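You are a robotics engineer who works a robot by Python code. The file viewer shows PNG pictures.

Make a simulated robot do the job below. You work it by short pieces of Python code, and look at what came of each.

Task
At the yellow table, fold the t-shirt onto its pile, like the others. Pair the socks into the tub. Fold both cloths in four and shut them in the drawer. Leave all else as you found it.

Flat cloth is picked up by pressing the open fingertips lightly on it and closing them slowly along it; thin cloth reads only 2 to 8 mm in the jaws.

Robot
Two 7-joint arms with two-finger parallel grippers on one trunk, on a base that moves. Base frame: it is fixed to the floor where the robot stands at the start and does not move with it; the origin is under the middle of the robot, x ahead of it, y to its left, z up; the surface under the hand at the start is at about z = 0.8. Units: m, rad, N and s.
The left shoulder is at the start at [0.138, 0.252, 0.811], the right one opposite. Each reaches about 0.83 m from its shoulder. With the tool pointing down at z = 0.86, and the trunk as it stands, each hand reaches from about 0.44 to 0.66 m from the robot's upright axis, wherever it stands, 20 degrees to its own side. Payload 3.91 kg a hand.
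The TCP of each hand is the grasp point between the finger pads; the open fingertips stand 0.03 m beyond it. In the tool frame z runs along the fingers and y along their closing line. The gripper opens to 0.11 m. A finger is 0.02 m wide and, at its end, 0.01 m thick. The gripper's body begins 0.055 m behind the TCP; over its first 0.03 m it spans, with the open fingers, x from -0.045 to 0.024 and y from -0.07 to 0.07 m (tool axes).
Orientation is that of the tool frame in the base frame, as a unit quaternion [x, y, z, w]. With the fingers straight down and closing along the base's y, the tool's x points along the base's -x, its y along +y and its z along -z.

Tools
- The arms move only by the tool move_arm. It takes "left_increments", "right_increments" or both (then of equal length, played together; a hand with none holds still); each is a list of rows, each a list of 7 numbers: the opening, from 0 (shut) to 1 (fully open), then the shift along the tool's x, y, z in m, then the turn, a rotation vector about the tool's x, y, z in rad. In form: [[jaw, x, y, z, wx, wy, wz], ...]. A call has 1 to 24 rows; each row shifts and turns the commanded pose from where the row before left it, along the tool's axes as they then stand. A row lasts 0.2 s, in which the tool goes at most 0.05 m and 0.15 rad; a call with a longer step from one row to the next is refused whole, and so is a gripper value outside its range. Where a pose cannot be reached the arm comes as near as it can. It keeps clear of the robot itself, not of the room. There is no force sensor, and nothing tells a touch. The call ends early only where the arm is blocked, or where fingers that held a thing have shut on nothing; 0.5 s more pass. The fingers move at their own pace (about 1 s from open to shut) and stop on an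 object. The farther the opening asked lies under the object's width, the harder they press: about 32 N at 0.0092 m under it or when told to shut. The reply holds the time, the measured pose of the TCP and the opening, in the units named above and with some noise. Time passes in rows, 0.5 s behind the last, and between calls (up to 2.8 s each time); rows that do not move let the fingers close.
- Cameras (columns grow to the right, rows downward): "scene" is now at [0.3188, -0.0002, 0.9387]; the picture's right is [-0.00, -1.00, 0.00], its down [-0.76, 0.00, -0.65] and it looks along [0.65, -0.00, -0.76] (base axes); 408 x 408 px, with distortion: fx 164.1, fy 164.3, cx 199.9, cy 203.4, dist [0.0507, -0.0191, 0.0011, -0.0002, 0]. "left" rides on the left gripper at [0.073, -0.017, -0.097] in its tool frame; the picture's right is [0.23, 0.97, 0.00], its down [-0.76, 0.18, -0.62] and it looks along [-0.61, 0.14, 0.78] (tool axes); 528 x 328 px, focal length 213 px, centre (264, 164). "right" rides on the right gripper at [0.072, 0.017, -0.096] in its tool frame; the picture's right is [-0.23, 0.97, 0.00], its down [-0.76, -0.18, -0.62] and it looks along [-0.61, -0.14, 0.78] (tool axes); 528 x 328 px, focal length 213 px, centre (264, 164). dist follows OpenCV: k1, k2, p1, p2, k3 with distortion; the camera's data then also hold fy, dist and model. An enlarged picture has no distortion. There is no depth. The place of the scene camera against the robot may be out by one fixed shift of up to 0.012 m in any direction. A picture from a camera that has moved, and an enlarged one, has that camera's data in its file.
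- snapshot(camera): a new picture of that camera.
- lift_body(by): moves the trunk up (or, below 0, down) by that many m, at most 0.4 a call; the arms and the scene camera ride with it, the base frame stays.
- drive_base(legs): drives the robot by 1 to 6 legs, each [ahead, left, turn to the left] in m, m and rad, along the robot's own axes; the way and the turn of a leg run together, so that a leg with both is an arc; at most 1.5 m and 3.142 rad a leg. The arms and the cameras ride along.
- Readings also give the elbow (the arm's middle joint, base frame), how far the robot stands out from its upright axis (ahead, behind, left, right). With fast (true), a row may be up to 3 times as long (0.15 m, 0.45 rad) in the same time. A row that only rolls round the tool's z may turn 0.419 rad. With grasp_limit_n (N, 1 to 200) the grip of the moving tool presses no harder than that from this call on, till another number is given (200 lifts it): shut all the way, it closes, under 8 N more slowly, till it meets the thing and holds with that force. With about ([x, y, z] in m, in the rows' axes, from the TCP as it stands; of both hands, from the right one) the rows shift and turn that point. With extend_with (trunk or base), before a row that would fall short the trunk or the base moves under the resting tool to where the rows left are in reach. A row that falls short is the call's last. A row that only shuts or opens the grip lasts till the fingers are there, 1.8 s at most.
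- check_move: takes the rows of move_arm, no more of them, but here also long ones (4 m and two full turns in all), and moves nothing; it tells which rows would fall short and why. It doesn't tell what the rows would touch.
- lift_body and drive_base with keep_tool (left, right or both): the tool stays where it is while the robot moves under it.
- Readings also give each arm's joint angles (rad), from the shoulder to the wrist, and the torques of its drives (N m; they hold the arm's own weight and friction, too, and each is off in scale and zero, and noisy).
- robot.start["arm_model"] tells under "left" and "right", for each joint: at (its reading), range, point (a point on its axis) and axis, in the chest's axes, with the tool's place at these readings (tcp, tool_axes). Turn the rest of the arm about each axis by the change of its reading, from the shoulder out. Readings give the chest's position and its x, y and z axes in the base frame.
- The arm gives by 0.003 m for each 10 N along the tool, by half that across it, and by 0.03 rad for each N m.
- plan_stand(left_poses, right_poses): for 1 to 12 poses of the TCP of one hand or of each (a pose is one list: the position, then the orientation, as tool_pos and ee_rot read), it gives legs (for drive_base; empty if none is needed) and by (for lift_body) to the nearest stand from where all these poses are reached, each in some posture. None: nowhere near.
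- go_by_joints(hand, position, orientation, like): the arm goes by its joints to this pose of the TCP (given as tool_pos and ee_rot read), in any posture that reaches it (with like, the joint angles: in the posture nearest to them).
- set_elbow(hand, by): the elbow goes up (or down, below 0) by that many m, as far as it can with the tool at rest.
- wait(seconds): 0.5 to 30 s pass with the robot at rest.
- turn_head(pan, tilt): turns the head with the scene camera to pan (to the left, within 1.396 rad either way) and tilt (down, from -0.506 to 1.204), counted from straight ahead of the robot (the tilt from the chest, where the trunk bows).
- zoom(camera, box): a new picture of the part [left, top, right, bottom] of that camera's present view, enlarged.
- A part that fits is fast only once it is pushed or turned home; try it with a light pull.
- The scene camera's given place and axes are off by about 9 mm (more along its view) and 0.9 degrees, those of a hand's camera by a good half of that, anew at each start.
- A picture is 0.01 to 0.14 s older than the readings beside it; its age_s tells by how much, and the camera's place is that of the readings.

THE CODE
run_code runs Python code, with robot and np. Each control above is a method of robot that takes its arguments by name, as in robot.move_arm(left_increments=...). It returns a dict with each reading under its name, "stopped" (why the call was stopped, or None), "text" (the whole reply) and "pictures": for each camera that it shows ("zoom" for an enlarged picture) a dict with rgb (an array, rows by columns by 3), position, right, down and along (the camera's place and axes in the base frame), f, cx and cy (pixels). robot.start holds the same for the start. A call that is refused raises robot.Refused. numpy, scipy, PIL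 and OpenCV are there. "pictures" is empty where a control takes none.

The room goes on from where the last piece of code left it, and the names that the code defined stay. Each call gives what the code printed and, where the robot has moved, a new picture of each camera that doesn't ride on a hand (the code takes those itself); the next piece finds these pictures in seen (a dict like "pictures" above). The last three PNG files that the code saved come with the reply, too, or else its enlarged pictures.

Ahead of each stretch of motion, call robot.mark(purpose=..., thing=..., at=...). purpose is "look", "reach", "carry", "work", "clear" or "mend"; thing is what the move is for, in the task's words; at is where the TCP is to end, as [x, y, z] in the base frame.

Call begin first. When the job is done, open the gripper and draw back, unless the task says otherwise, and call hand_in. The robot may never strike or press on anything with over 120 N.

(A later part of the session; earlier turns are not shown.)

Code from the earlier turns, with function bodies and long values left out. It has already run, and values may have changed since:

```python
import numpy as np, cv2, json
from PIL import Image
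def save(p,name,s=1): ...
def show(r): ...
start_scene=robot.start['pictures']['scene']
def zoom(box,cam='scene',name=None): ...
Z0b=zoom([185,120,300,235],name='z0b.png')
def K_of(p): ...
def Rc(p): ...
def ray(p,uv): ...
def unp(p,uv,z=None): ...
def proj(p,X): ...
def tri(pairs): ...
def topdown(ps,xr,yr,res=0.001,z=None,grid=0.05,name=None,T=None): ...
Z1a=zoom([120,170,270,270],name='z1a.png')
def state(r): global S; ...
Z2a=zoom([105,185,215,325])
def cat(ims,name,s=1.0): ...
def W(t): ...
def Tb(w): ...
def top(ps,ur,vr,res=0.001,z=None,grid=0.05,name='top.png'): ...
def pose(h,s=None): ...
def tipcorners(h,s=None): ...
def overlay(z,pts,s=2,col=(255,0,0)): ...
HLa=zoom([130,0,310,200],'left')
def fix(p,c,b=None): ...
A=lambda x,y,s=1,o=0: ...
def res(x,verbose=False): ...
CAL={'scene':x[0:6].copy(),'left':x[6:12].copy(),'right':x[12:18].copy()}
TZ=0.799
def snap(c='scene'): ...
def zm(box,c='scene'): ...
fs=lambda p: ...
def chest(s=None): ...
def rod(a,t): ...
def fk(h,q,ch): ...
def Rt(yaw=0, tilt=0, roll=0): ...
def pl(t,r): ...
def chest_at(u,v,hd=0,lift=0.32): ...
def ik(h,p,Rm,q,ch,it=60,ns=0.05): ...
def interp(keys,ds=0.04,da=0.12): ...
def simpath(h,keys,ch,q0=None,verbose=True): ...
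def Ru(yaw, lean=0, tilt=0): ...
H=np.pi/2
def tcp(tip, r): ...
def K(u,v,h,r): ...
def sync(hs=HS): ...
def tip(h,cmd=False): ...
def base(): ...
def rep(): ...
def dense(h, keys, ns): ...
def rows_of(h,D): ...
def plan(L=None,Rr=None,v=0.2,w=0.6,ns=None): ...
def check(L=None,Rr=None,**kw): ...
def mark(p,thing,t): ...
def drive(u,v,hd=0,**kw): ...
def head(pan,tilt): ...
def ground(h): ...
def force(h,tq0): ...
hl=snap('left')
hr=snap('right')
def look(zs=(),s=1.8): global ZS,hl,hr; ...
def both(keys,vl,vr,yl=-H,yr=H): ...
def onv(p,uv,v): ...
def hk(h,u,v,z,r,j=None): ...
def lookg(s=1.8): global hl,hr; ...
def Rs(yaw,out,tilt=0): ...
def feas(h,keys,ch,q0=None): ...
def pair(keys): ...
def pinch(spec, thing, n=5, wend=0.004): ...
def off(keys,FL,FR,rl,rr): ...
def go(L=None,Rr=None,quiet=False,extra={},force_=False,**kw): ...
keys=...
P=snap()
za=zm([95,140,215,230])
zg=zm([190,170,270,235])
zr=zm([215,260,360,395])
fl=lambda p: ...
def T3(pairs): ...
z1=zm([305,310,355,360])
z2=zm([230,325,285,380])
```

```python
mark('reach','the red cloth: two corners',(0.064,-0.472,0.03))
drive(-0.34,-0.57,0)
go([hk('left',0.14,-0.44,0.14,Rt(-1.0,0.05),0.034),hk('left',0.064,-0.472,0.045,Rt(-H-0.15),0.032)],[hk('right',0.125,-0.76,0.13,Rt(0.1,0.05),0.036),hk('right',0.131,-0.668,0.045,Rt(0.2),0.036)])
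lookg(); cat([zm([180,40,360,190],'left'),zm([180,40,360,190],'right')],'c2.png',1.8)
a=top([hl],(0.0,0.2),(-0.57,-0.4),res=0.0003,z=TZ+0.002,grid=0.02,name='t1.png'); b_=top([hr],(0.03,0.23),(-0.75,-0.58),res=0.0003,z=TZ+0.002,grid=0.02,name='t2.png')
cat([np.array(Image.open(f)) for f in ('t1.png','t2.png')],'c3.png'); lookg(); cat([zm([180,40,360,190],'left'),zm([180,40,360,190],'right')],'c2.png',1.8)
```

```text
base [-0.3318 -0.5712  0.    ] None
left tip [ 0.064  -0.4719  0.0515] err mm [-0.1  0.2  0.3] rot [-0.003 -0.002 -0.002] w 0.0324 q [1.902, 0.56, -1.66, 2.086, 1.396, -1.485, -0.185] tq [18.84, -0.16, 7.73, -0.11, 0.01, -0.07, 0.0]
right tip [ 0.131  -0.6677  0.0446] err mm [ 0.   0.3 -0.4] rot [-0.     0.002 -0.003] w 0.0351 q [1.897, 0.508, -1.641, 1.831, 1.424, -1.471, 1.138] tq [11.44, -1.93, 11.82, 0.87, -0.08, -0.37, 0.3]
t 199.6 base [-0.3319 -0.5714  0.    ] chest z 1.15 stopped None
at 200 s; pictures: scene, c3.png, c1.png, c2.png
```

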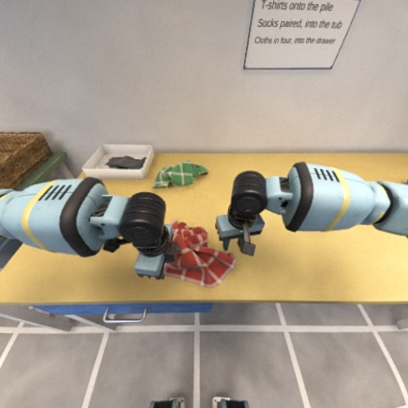

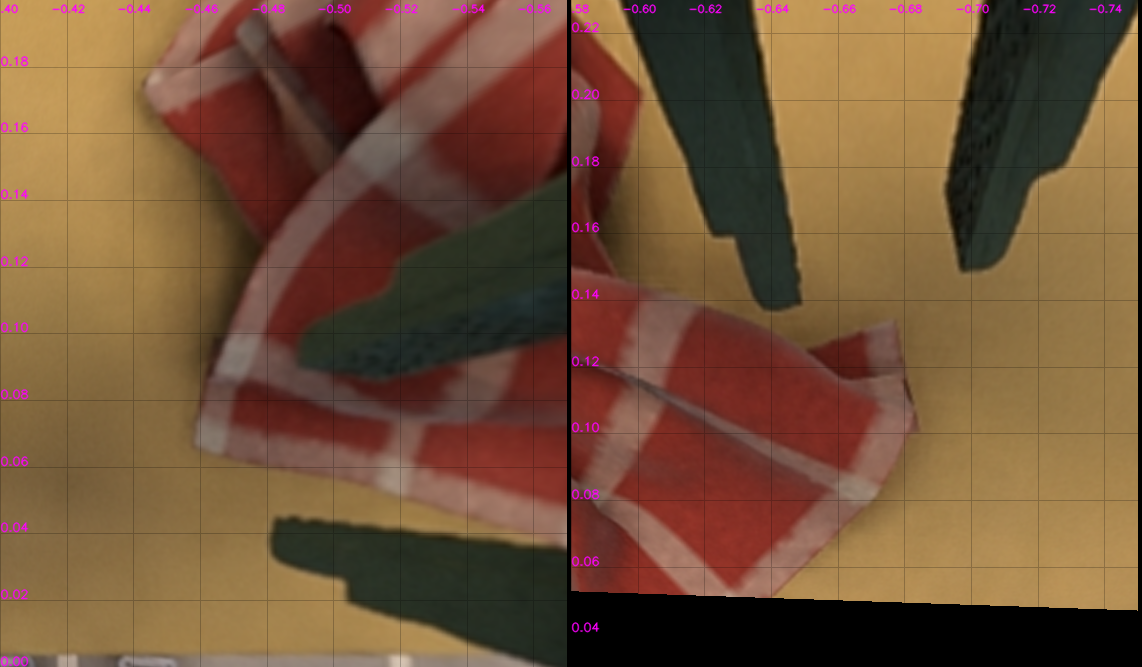

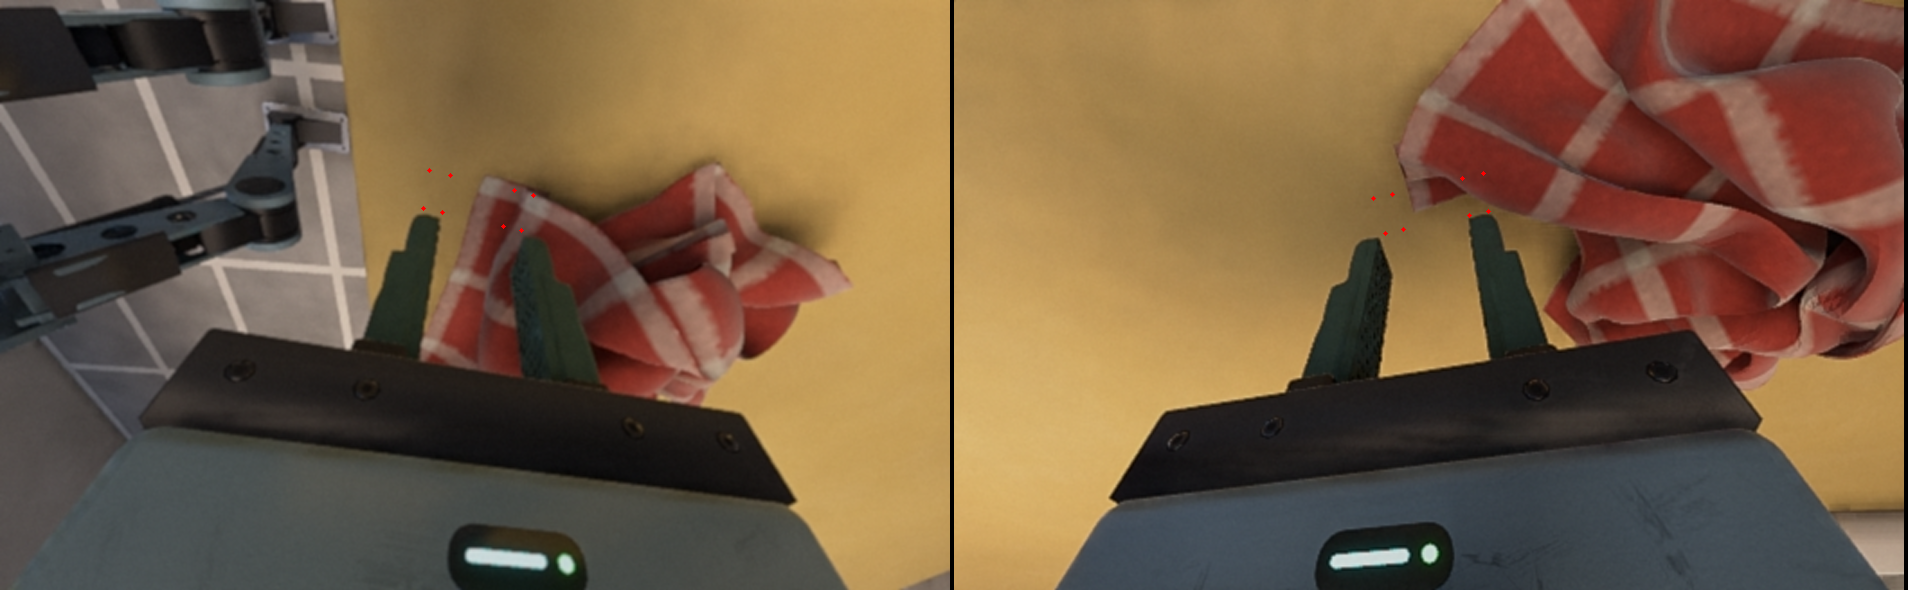

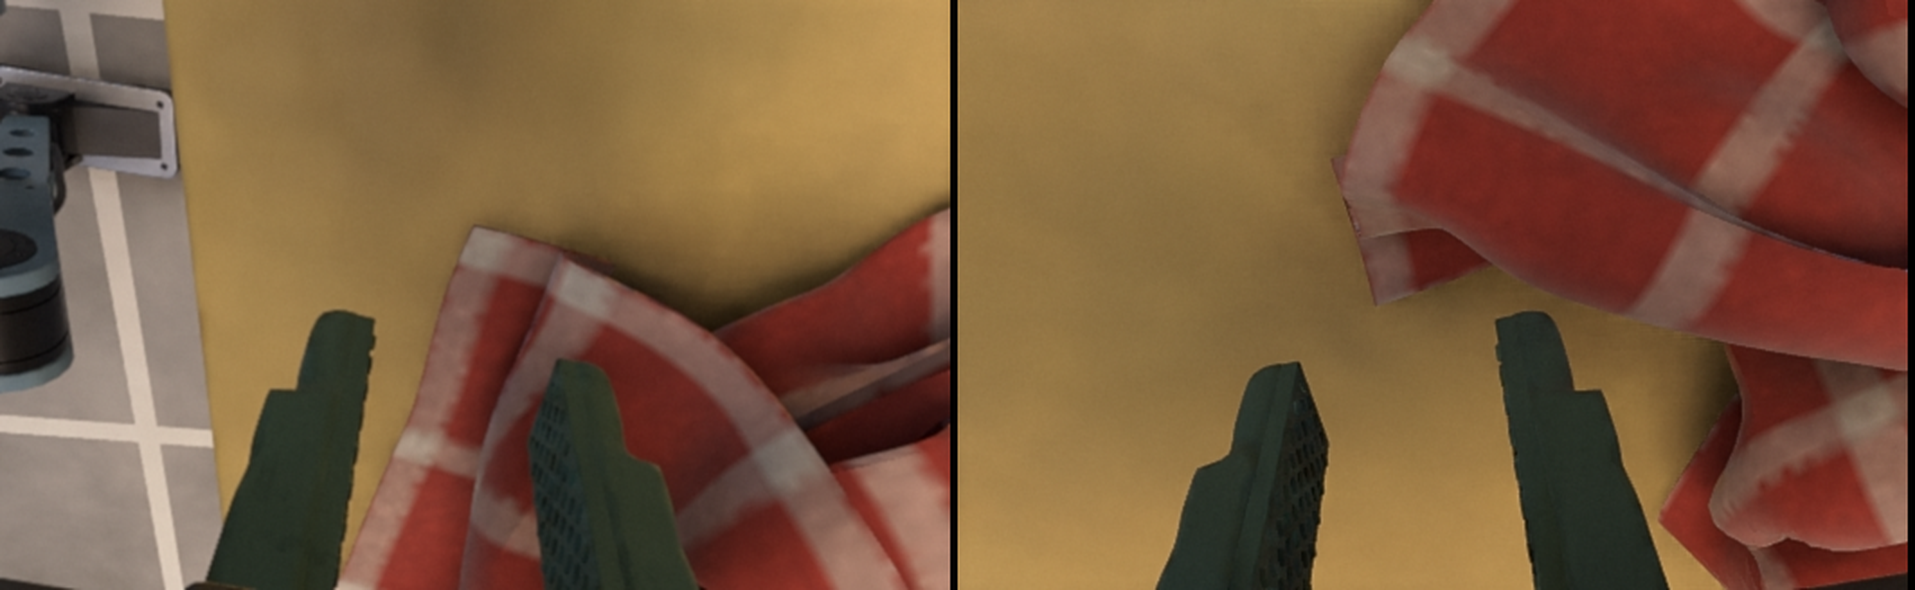

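```python
go([hk('left',0.064,-0.471,0.012,Rt(-H-0.15))],[hk('right',0.137,-0.668,0.008,Rt(0.2))],ns=[3],quiet=True)
ok=pinch({'left':(0.0655,-0.471,-0.0025,Rt(-H-0.15),1),'right':(0.127,-0.669,-0.003,Rt(0.2),1)},'the red cloth: two corners',n=4,wend=0.002)
look(); cat([zm([180,40,360,190],'left'),zm([180,40,360,190],'right')],'c2.png',1.8)
```

```text
press {'left': np.float64(0.0026), 'right': np.float64(0.002)}
left tip [ 0.0796 -0.4733  0.0067] err mm [-0.7  0.2  3. ] rot [-0.007  0.002 -0.   ] w 0.0 q [1.824, 0.539, -1.698, 1.984, 1.316, -1.426, -0.246] tq [17.6, 0.1, 6.82, -0.34, -0.08, -0.02, -0.02]
right tip [ 0.1233 -0.6535 -0.0006] err mm [-0.4 -0.8  2.4] rot [ 0.004  0.    -0.003] w 0.0 q [1.81, 0.463, -1.672, 1.794, 1.335, -1.421, 1.162] tq [9.61, -3.11, 9.48, 1.41, -0.1, -0.14, 0.32]
t 203.2 base [-0.3319 -0.5714  0.    ] chest z 1.1502 stopped None
at 203 s; pictures: scene, c1.png, c2.png
```

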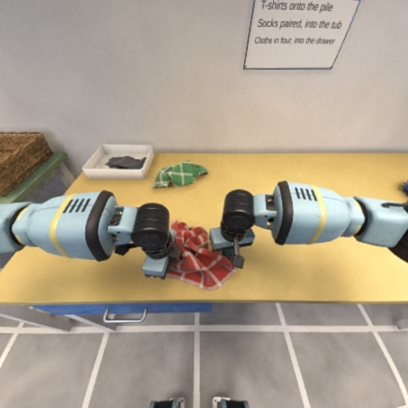

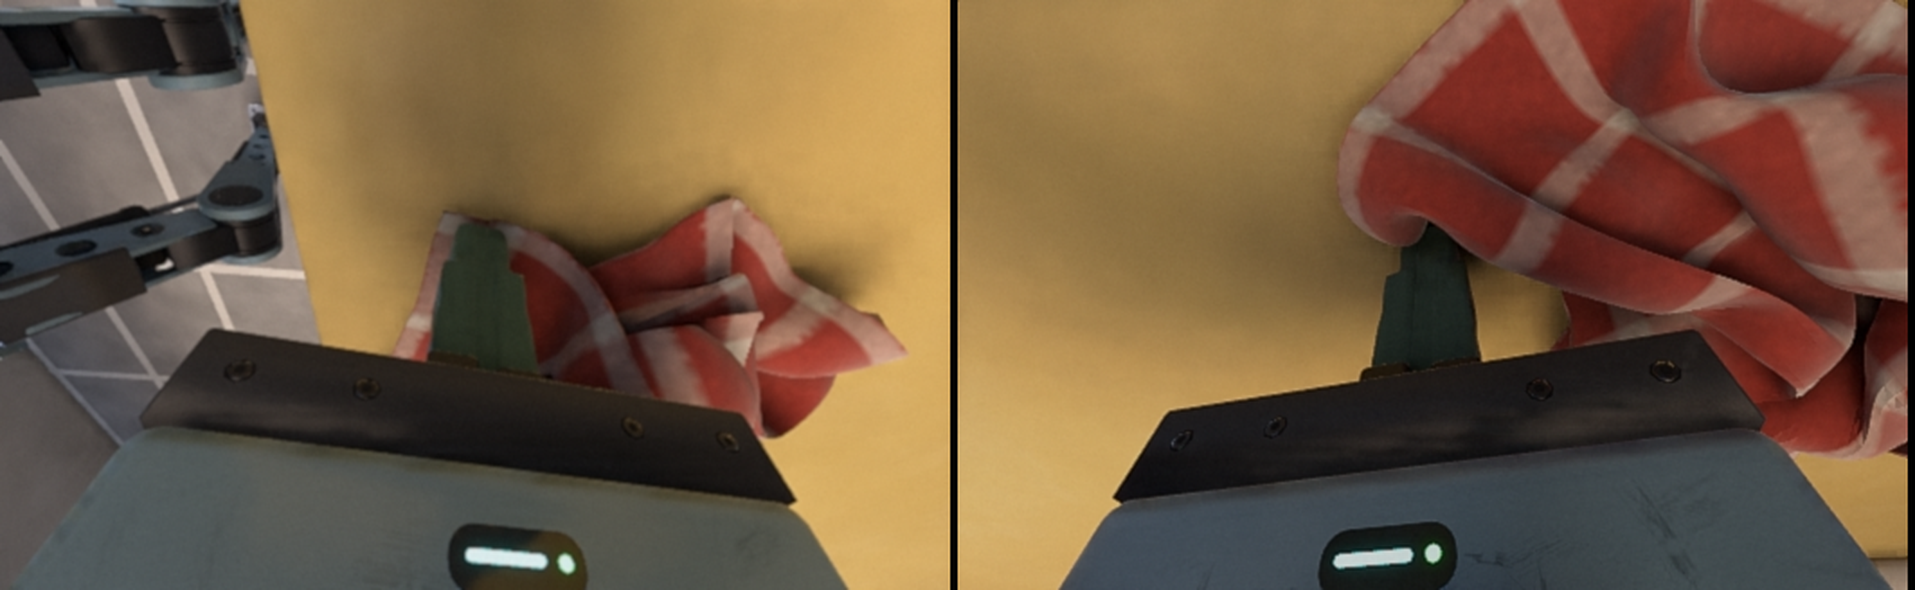

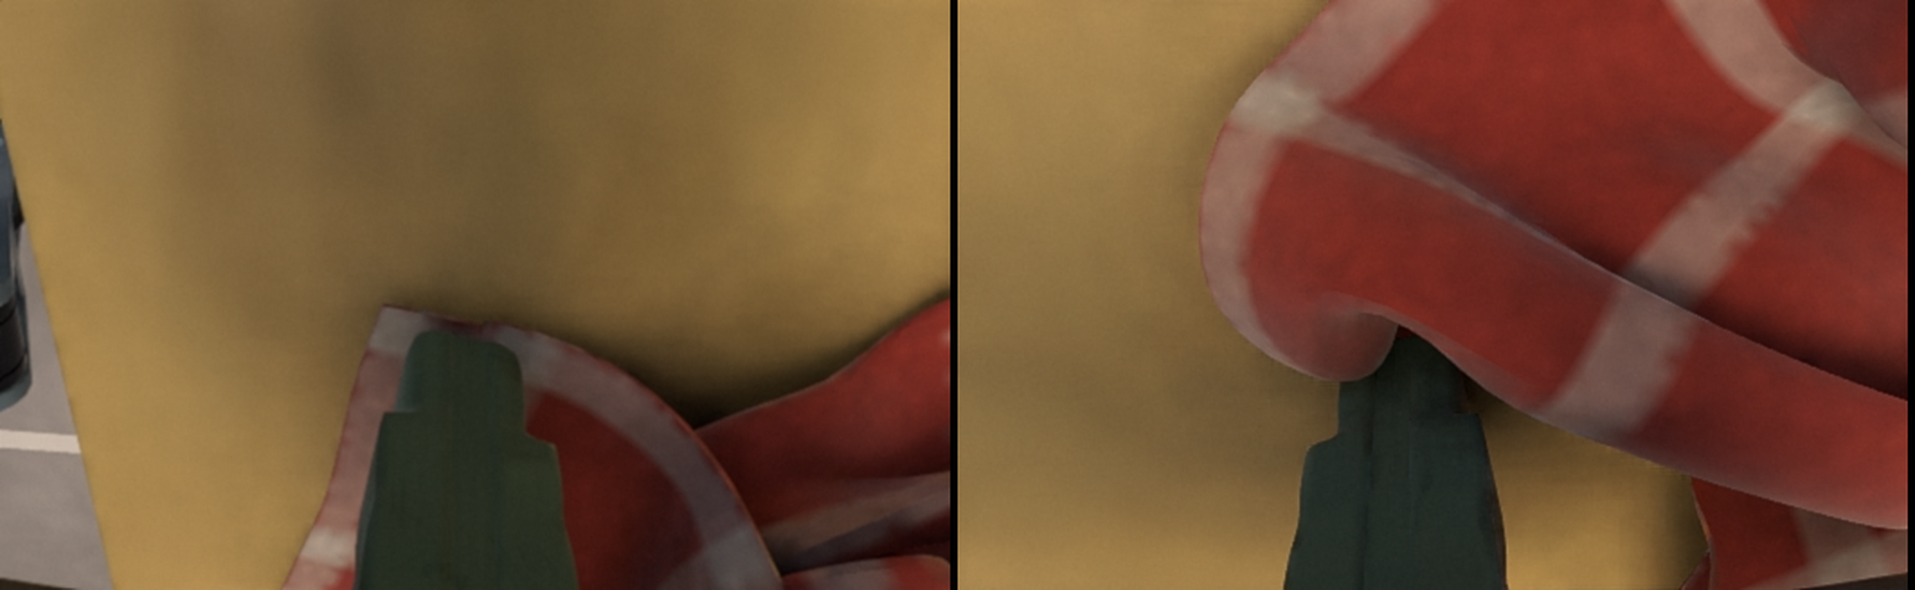

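```python
mark('mend','the red cloth: missed pinch',(0.075,-0.475,0.04))
go([hk('left',0.079,-0.473,0.015,Rt(-H-0.15),0.0),hk('left',0.075,-0.473,0.045,Rt(-H-0.15),0.04)],[hk('right',0.135,-0.655,0.012,Rt(0.2),0.0),hk('right',0.15,-0.665,0.05,Rt(0.2),0.04)],ns=[1,3])
lookg()
a=top([hl],(0.0,0.2),(-0.57,-0.4),res=0.0003,z=TZ+0.002,grid=0.02,name='t1.png'); b_=top([hr],(0.03,0.23),(-0.75,-0.58),res=0.0003,z=TZ+0.002,grid=0.02,name='t2.png')
cat([np.array(Image.open(f)) for f in ('t1.png','t2.png')],'c3.png'); cat([zm([180,20,360,170],'left'),zm([180,20,360,170],'right')],'c2.png',1.8); cat([zm([160,215,245,295])],'c1.png',2)
```

```text
left tip [ 0.0753 -0.4731  0.0514] err mm [ 0.4 -0.   0.2] rot [-0.004  0.002 -0.   ] w 0.0402 q [1.906, 0.553, -1.653, 2.044, 1.41, -1.484, -0.218] tq [19.36, -0.06, 8.47, -0.31, 0.05, -0.05, 0.0]
right tip [ 0.1495 -0.6654  0.0499] err mm [-0.4 -0.5 -0.1] rot [ 0.004  0.002 -0.003] w 0.0399 q [1.904, 0.485, -1.621, 1.759, 1.442, -1.48, 1.084] tq [12.2, -2.16, 11.99, -0.04, -0.01, -0.49, 0.24]
t 204.4 base [-0.3319 -0.5714  0.    ] chest z 1.1497 stopped None
at 204 s; pictures: scene, c3.png, c2.png, c1.png
```

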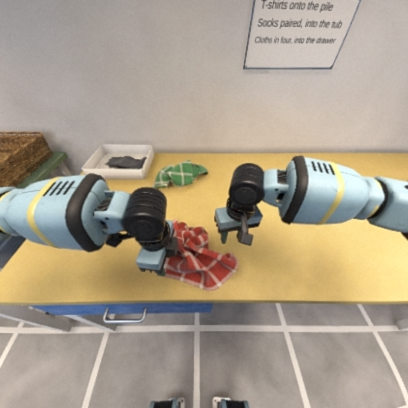

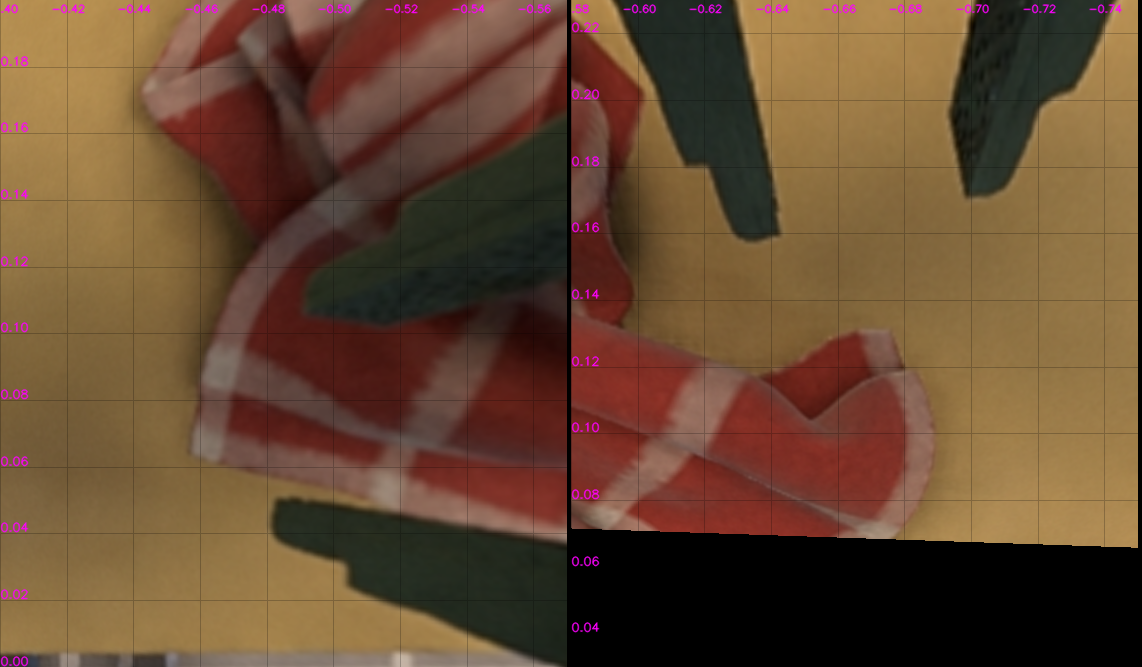

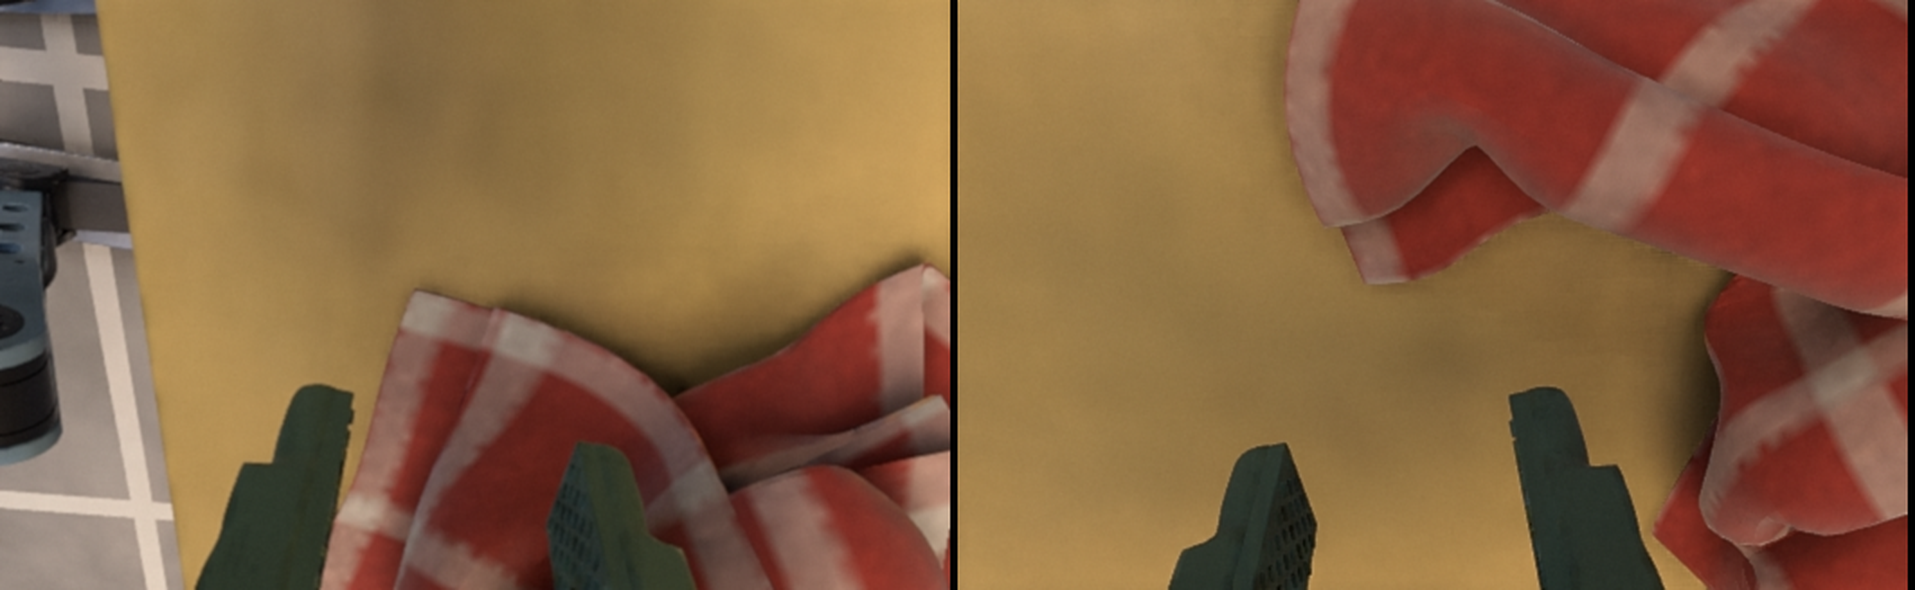

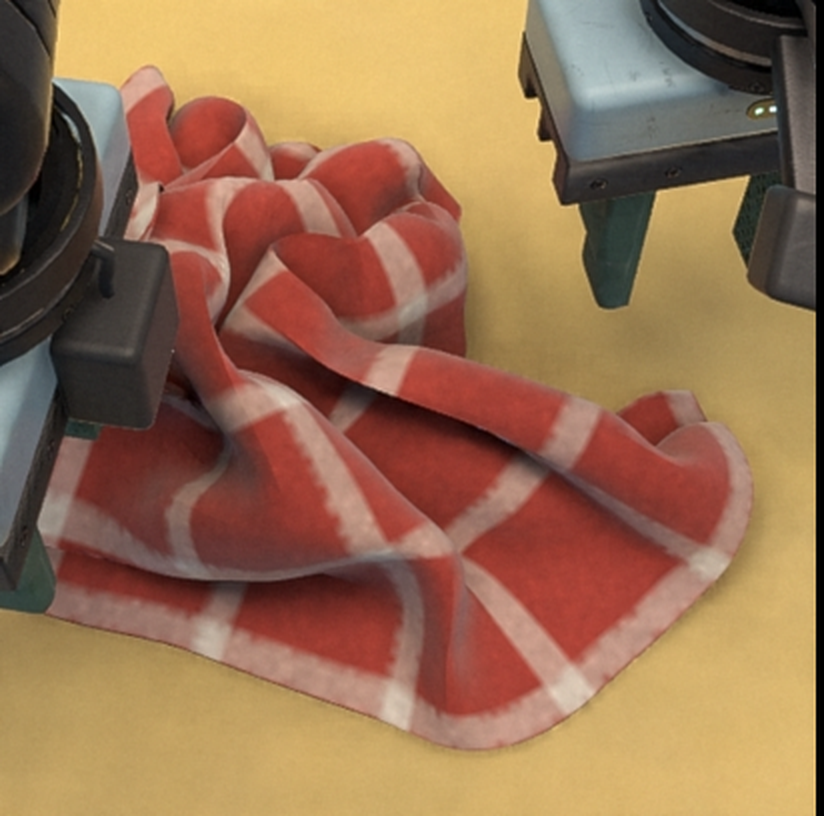

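```python
mark('mend','the red cloth: near corner',(0.06,-0.4885,0))
go([hk('left',0.063,-0.486,0.035,Rt(-0.5),0.042),hk('left',0.06,-0.4885,0.014,Rt(-0.22),0.042)],[hk('right',0.15,-0.70,0.08,Rt(0.2),0.042),hk('right',0.15,-0.72,0.10,Rt(0.2),0.042)],w=0.7,quiet=True)
ok=pinch({'left':(0.06,-0.4885,-0.003,Rt(-0.22),0)},'the red cloth: near corner',n=3)
look(); cat([zm([180,40,360,190],'left')],'c2.png',1.8)
```

```text
press {'left': np.float64(0.0021)}
left tip [ 0.0601 -0.4886  0.0054] err mm [ 0.  -0.   2.2] rot [-0.    -0.002 -0.006] w 0.0024 q [1.745, 0.504, -1.63, 2.026, 1.257, -1.504, 1.312] tq [17.11, 0.47, 6.3, 0.44, -0.05, -0.24, 0.06]
right tip [ 0.1497 -0.72    0.1001] err mm [-0.2  0.   0.1] rot [-0.     0.004 -0.003] w 0.0429 q [1.988, 0.637, -1.585, 1.847, 1.531, -1.545, 1.011] tq [11.34, -2.21, 11.92, -0.64, -0.11, -0.37, 0.3]
t 210.3 base [-0.3319 -0.5714  0.    ] chest z 1.1501 stopped None
at 210 s; pictures: scene, c1.png, c2.png
```

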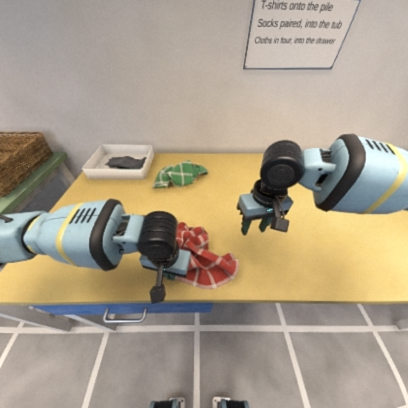

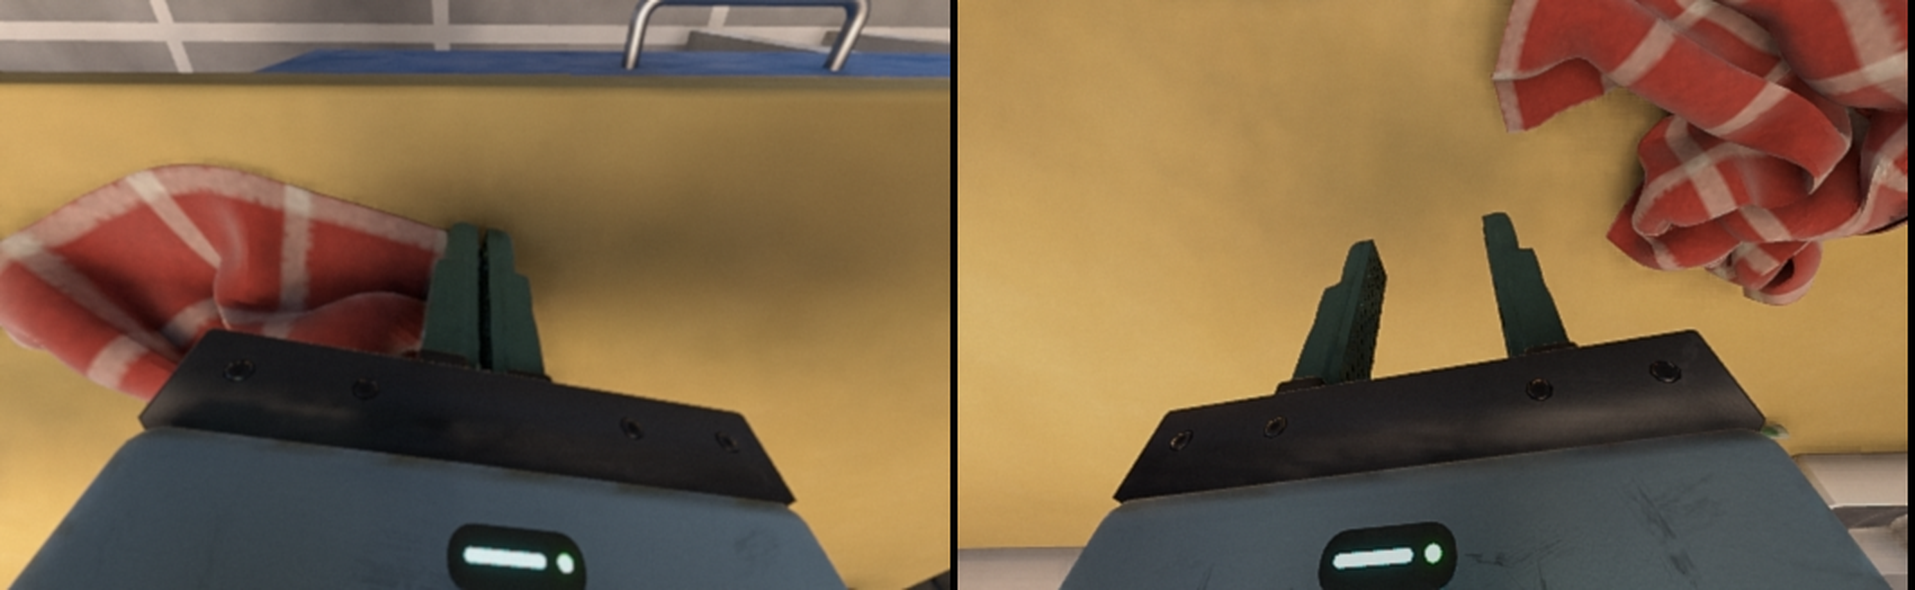

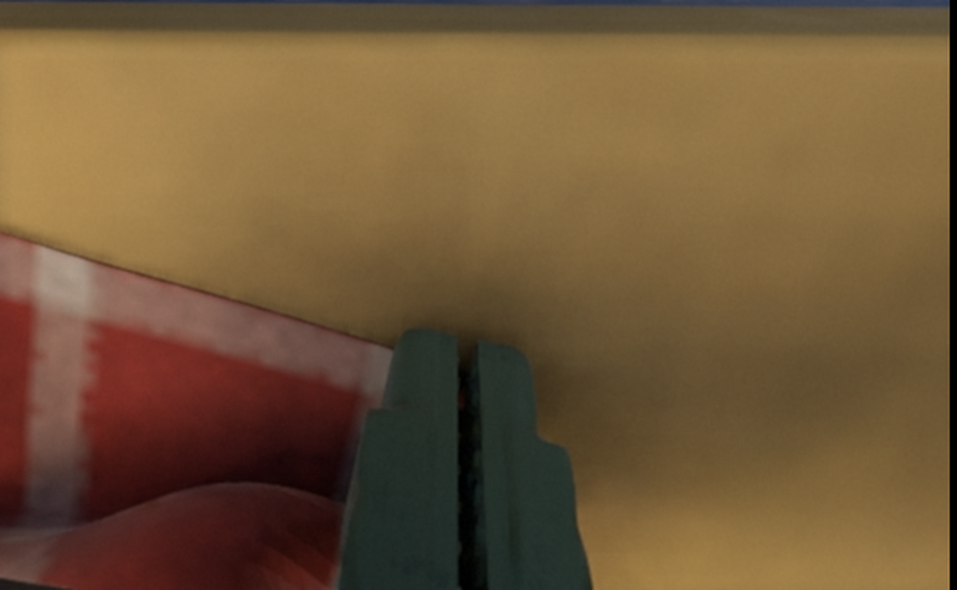

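```python
mark('work','spread the red cloth',(0.06,-0.37,0.13))
go([hk('left',0.058,-0.47,0.06,Rt(-0.2)),hk('left',0.06,-0.37,0.135,Rt(-0.1,0,0.2))],None,v=0.12)
look(); P=snap(); za=zm([130,200,260,310]); cat([za,zm([230,0,400,130],'right')],'c2.png',2)
```

```text
left tip [ 0.0603 -0.37    0.1417] err mm [ 0.2 -0.   0.5] rot [ 0.001 -0.004 -0.006] w 0.0024 q [1.876, 1.011, -1.335, 2.234, 1.653, -1.524, 1.11] tq [16.23, 0.5, 7.96, -1.1, 0.13, 0.07, 0.04]
right tip [ 0.1501 -0.7202  0.0999] err mm [ 0.3 -0.2 -0.1] rot [-0.     0.004 -0.003] w 0.0429 q [1.991, 0.639, -1.583, 1.847, 1.531, -1.546, 1.012] tq [11.39, -2.97, 11.85, -0.54, -0.08, -0.38, 0.25]
t 212.7 base [-0.3319 -0.5714  0.    ] chest z 1.1493 stopped None
at 213 s; pictures: scene, c1.png, c2.png
```

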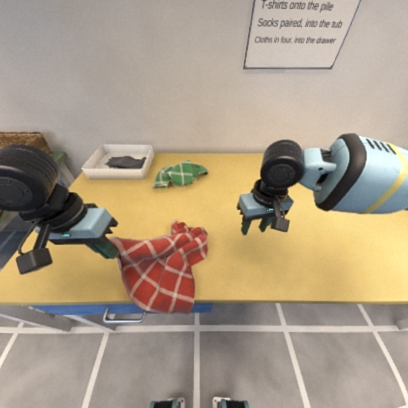

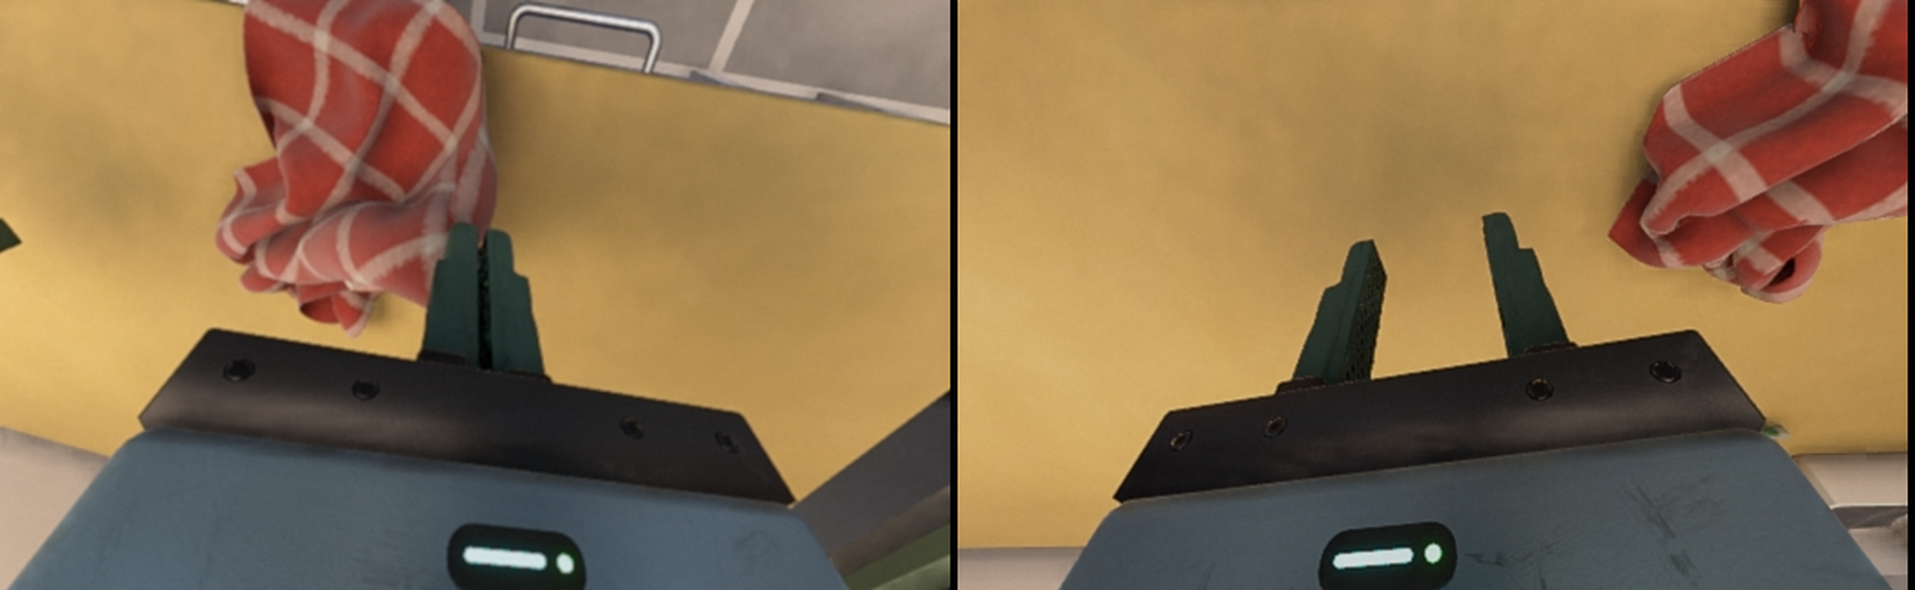

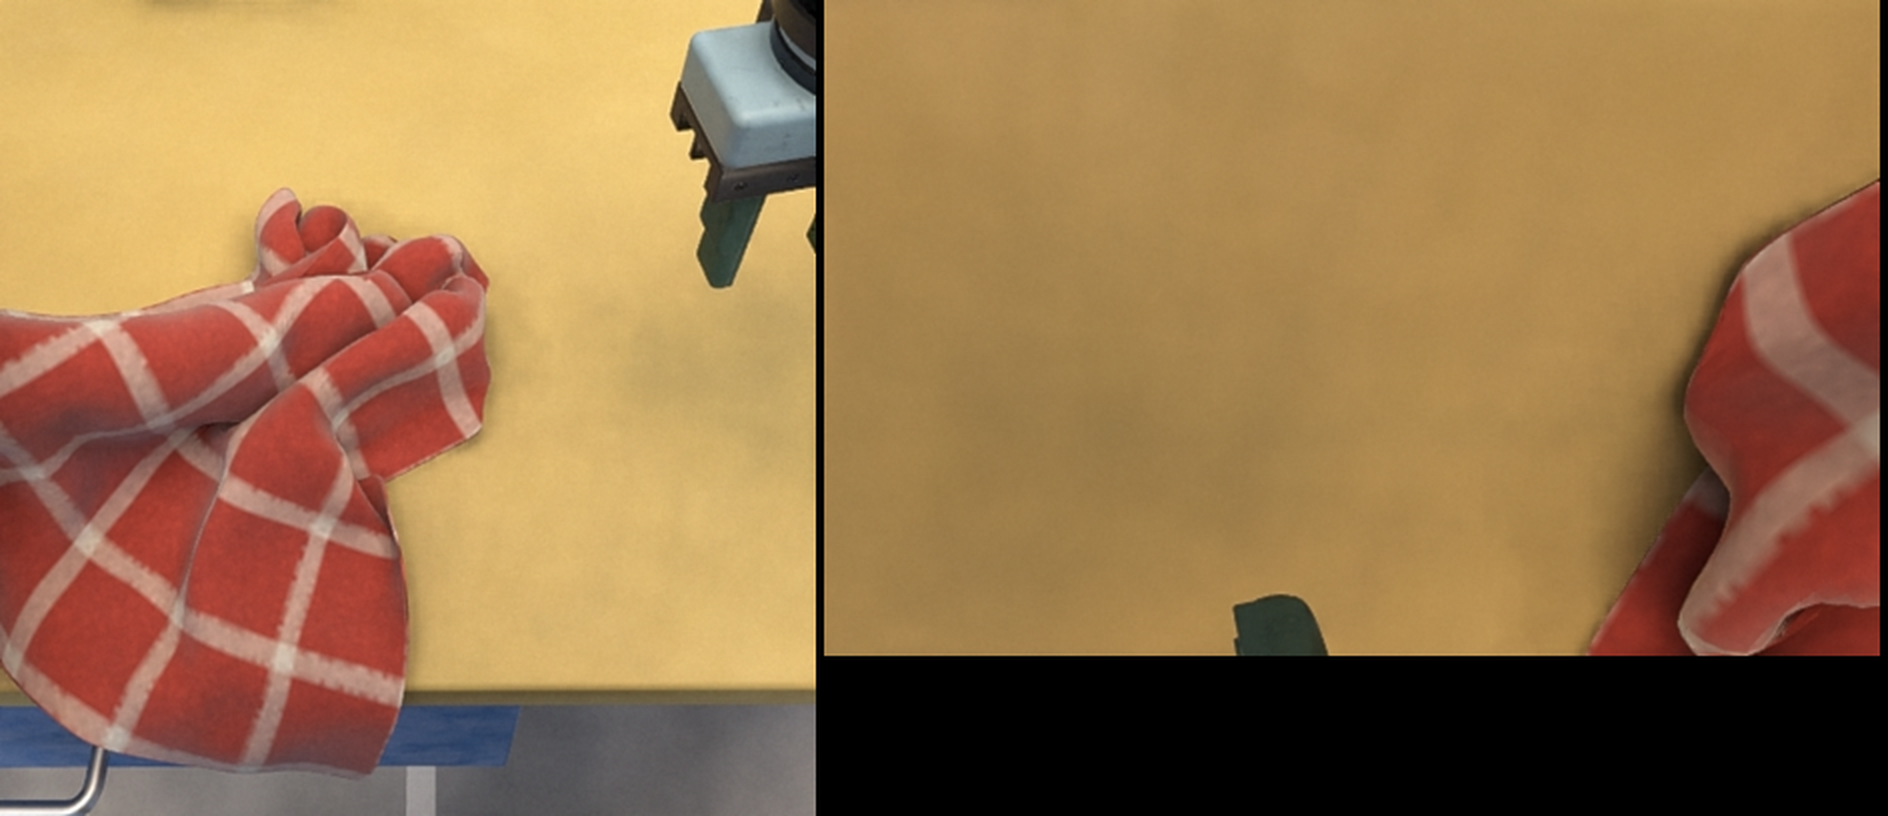

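```python
cat([zm([100,225,215,330]),zm([110,0,330,140],'left')],'c1.png',2.0)
```

```text
at 213 s; pictures: c1.png
```

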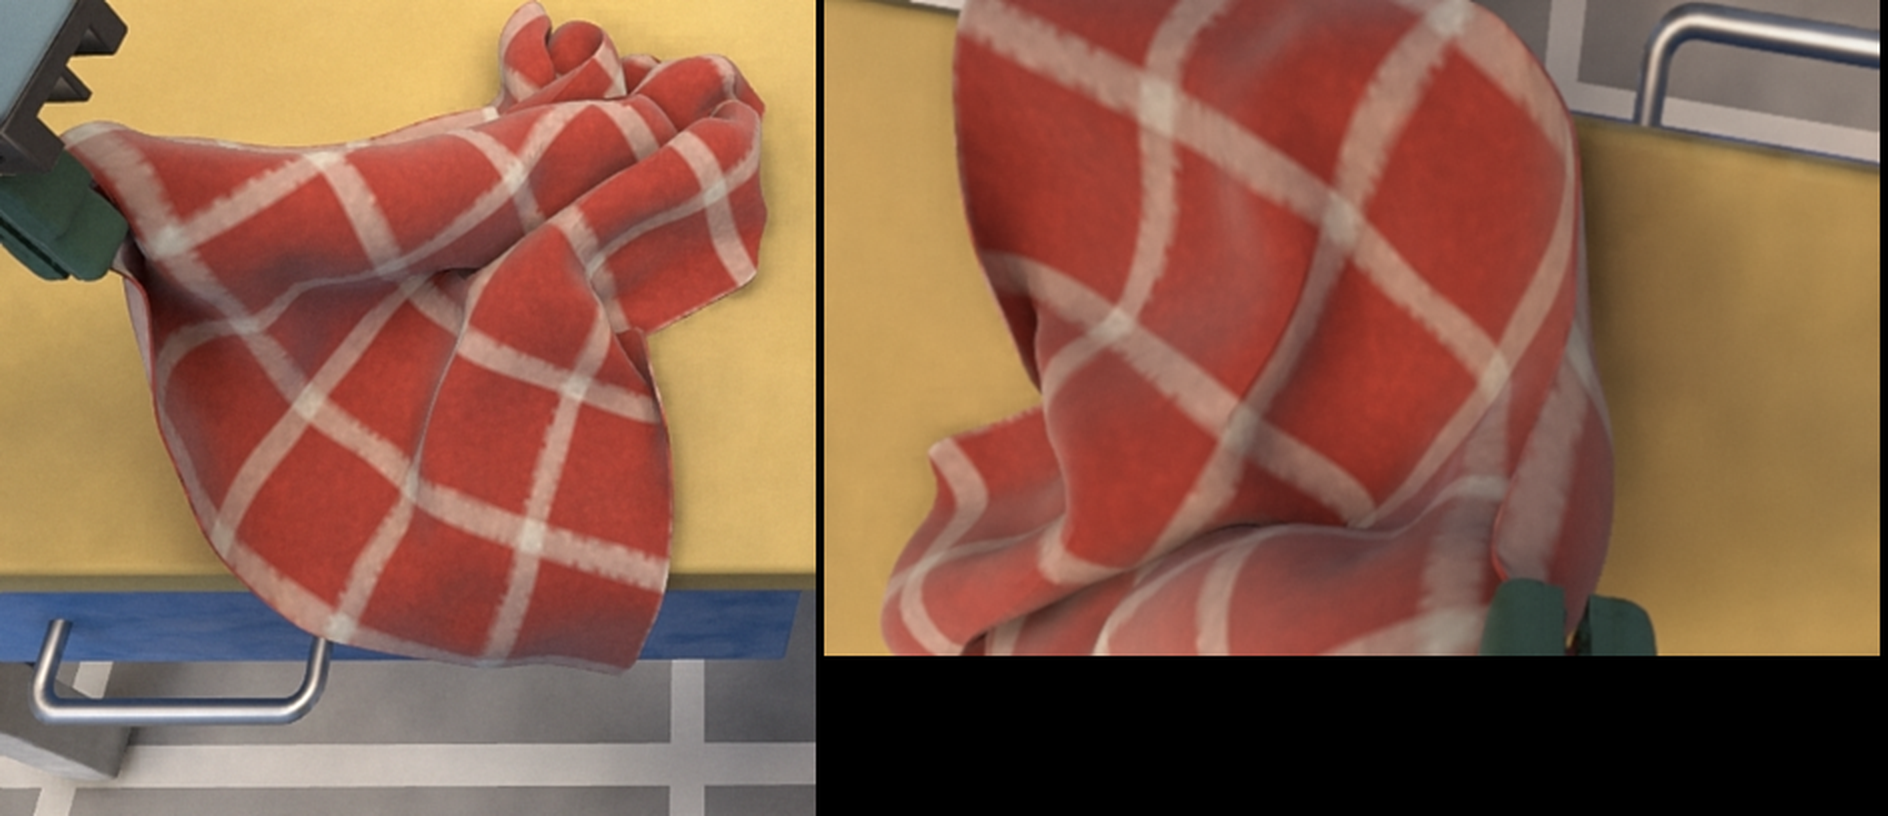

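```python
mark('work','spread the red cloth',(0.25,-0.39,0.2))
go([hk('left',0.13,-0.37,0.19,Rt(-0.1,0.1,0.2)),hk('left',0.255,-0.385,0.2,Rt(-0.1,0.1,0.2))],None,v=0.12)
look(); P=snap(); za=zm([110,190,240,320]); cat([za],'c2.png',2.5)
```

```text
left tip [ 0.2549 -0.3859  0.2059] err mm [-0.1 -0.9 -0.3] rot [ 0.001 -0.    -0.004] w 0.0024 q [2.023, 0.641, -1.321, 1.468, 1.625, -1.609, 0.719] tq [23.97, 0.39, 8.9, -0.49, 0.04, 0.24, 0.15]
right tip [ 0.15   -0.7199  0.1   ] err mm [0.1 0.1 0. ] rot [-0.     0.004 -0.003] w 0.0429 q [1.988, 0.637, -1.585, 1.847, 1.531, -1.545, 1.011] tq [11.22, -2.04, 11.97, -0.38, -0.06, -0.33, 0.23]
t 215.7 base [-0.3319 -0.5714  0.    ] chest z 1.1502 stopped None
at 216 s; pictures: scene, c1.png, c2.png
```

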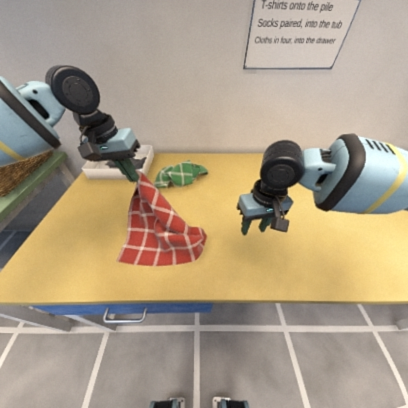

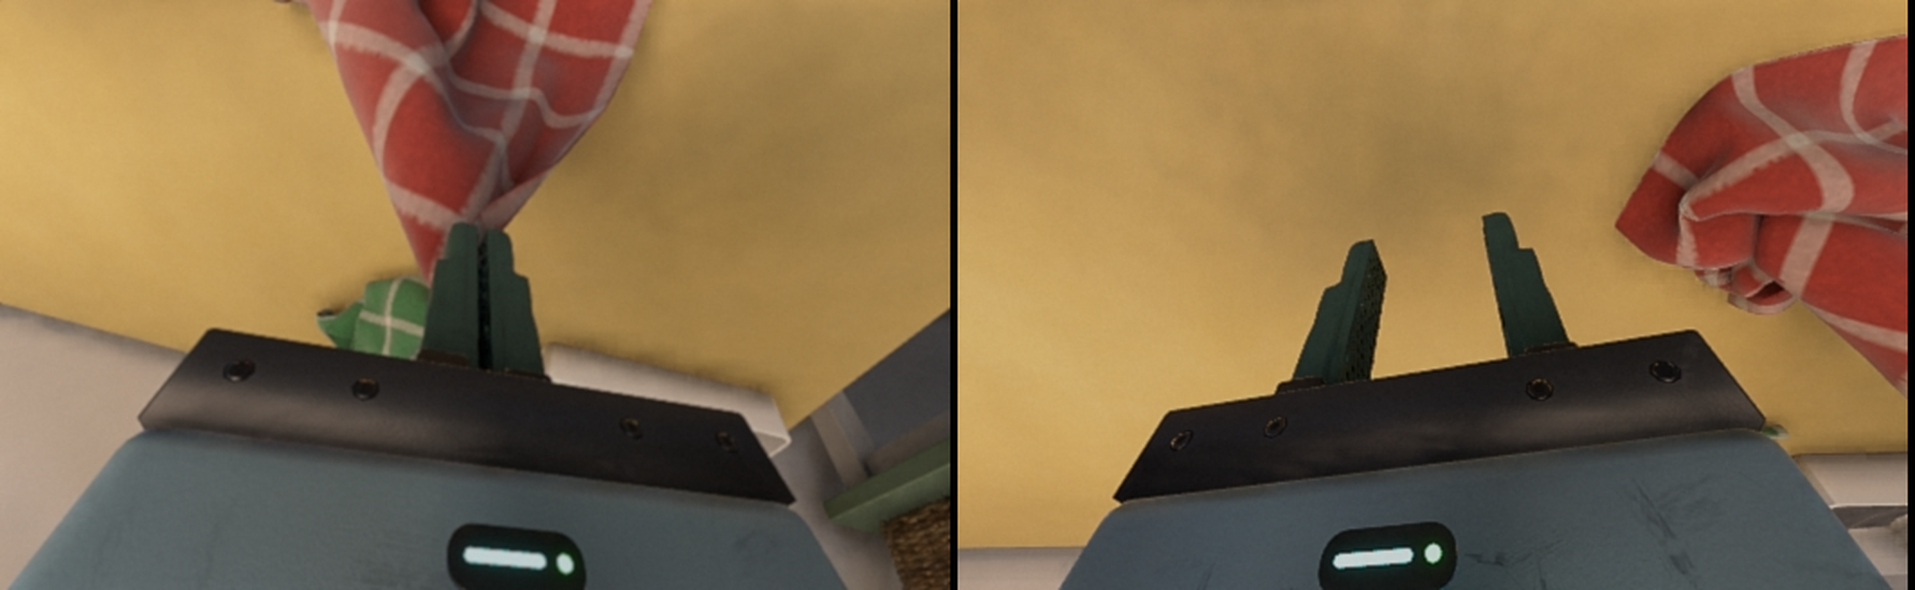

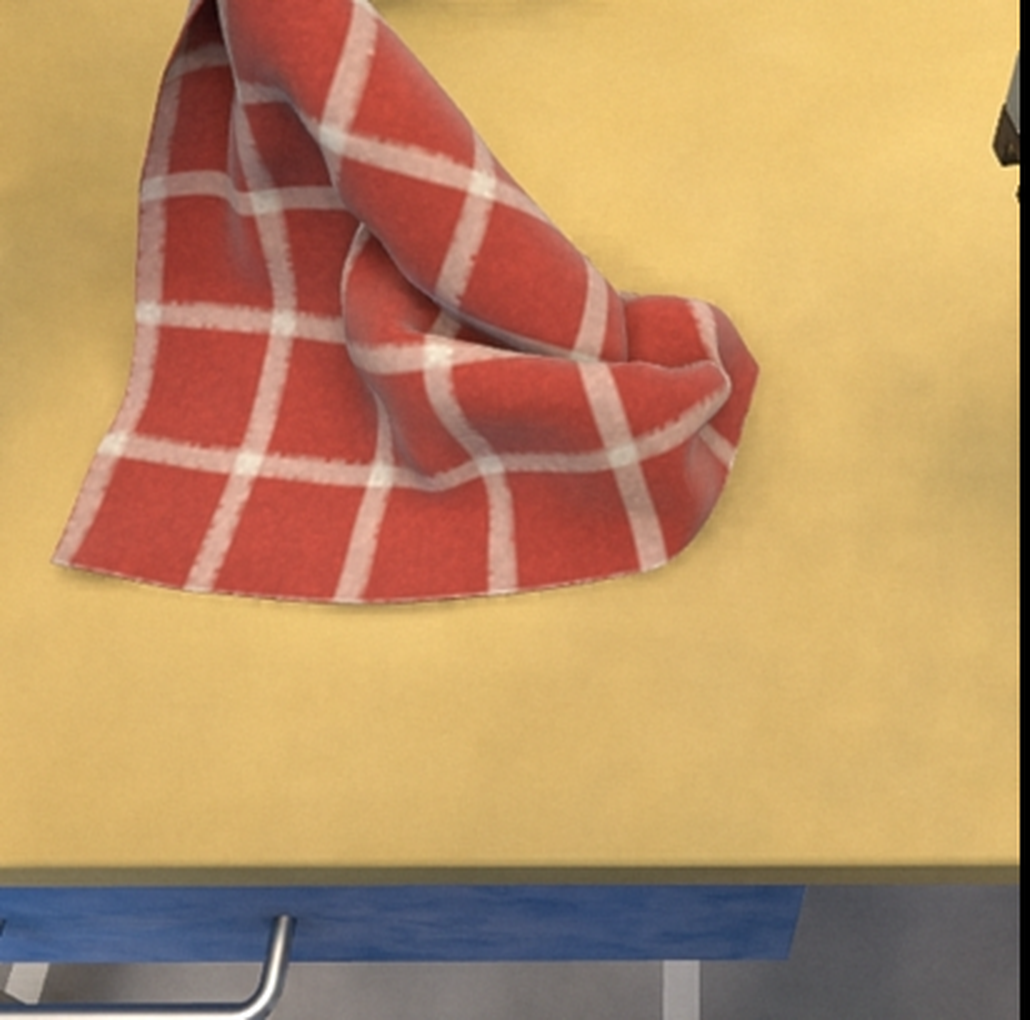

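```python
mark('clear','the red cloth',(0.2,-0.3,0.12))
go([hk('left',0.33,-0.375,0.10,Rt(-0.2,0.2,0.1)),hk('left',0.365,-0.37,0.035,Rt(-0.3,0.2,0.0)),hk('left',0.365,-0.37,0.035,Rt(-0.3,0.2,0.0),0.04),hk('left',0.33,-0.33,0.11,Rt(-0.6,0.1,0.0),0.042),hk('left',0.19,-0.26,0.12,Rt(-1.2,0,0.0),0.042)],None,ns=[4,3,2,3,5])
P=snap(); za=zm([105,185,225,290]); look(); top([P,za],(0.03,0.45),(-0.68,-0.25),res=0.0004,z=TZ+0.002,grid=0.02); cat([za],'c2.png',2.5)
```

```text
left tip [ 0.19   -0.2606  0.1253] err mm [ 0.2 -0.4 -0.9] rot [-0.005  0.004 -0.006] w 0.0402 q [1.946, 0.935, -1.443, 1.71, 1.532, -1.637, -0.435] tq [20.21, 0.24, 8.68, -0.84, 0.13, -0.15, 0.07]
right tip [ 0.1502 -0.7202  0.0998] err mm [ 0.4 -0.2 -0.2] rot [-0.     0.004 -0.003] w 0.0429 q [1.99, 0.639, -1.583, 1.847, 1.531, -1.545, 1.012] tq [11.54, -2.72, 11.91, -0.59, -0.11, -0.37, 0.26]
t 220.5 base [-0.3319 -0.5714  0.    ] chest z 1.1499 stopped None
at 221 s; pictures: scene, c1.png, top.png, c2.png
```

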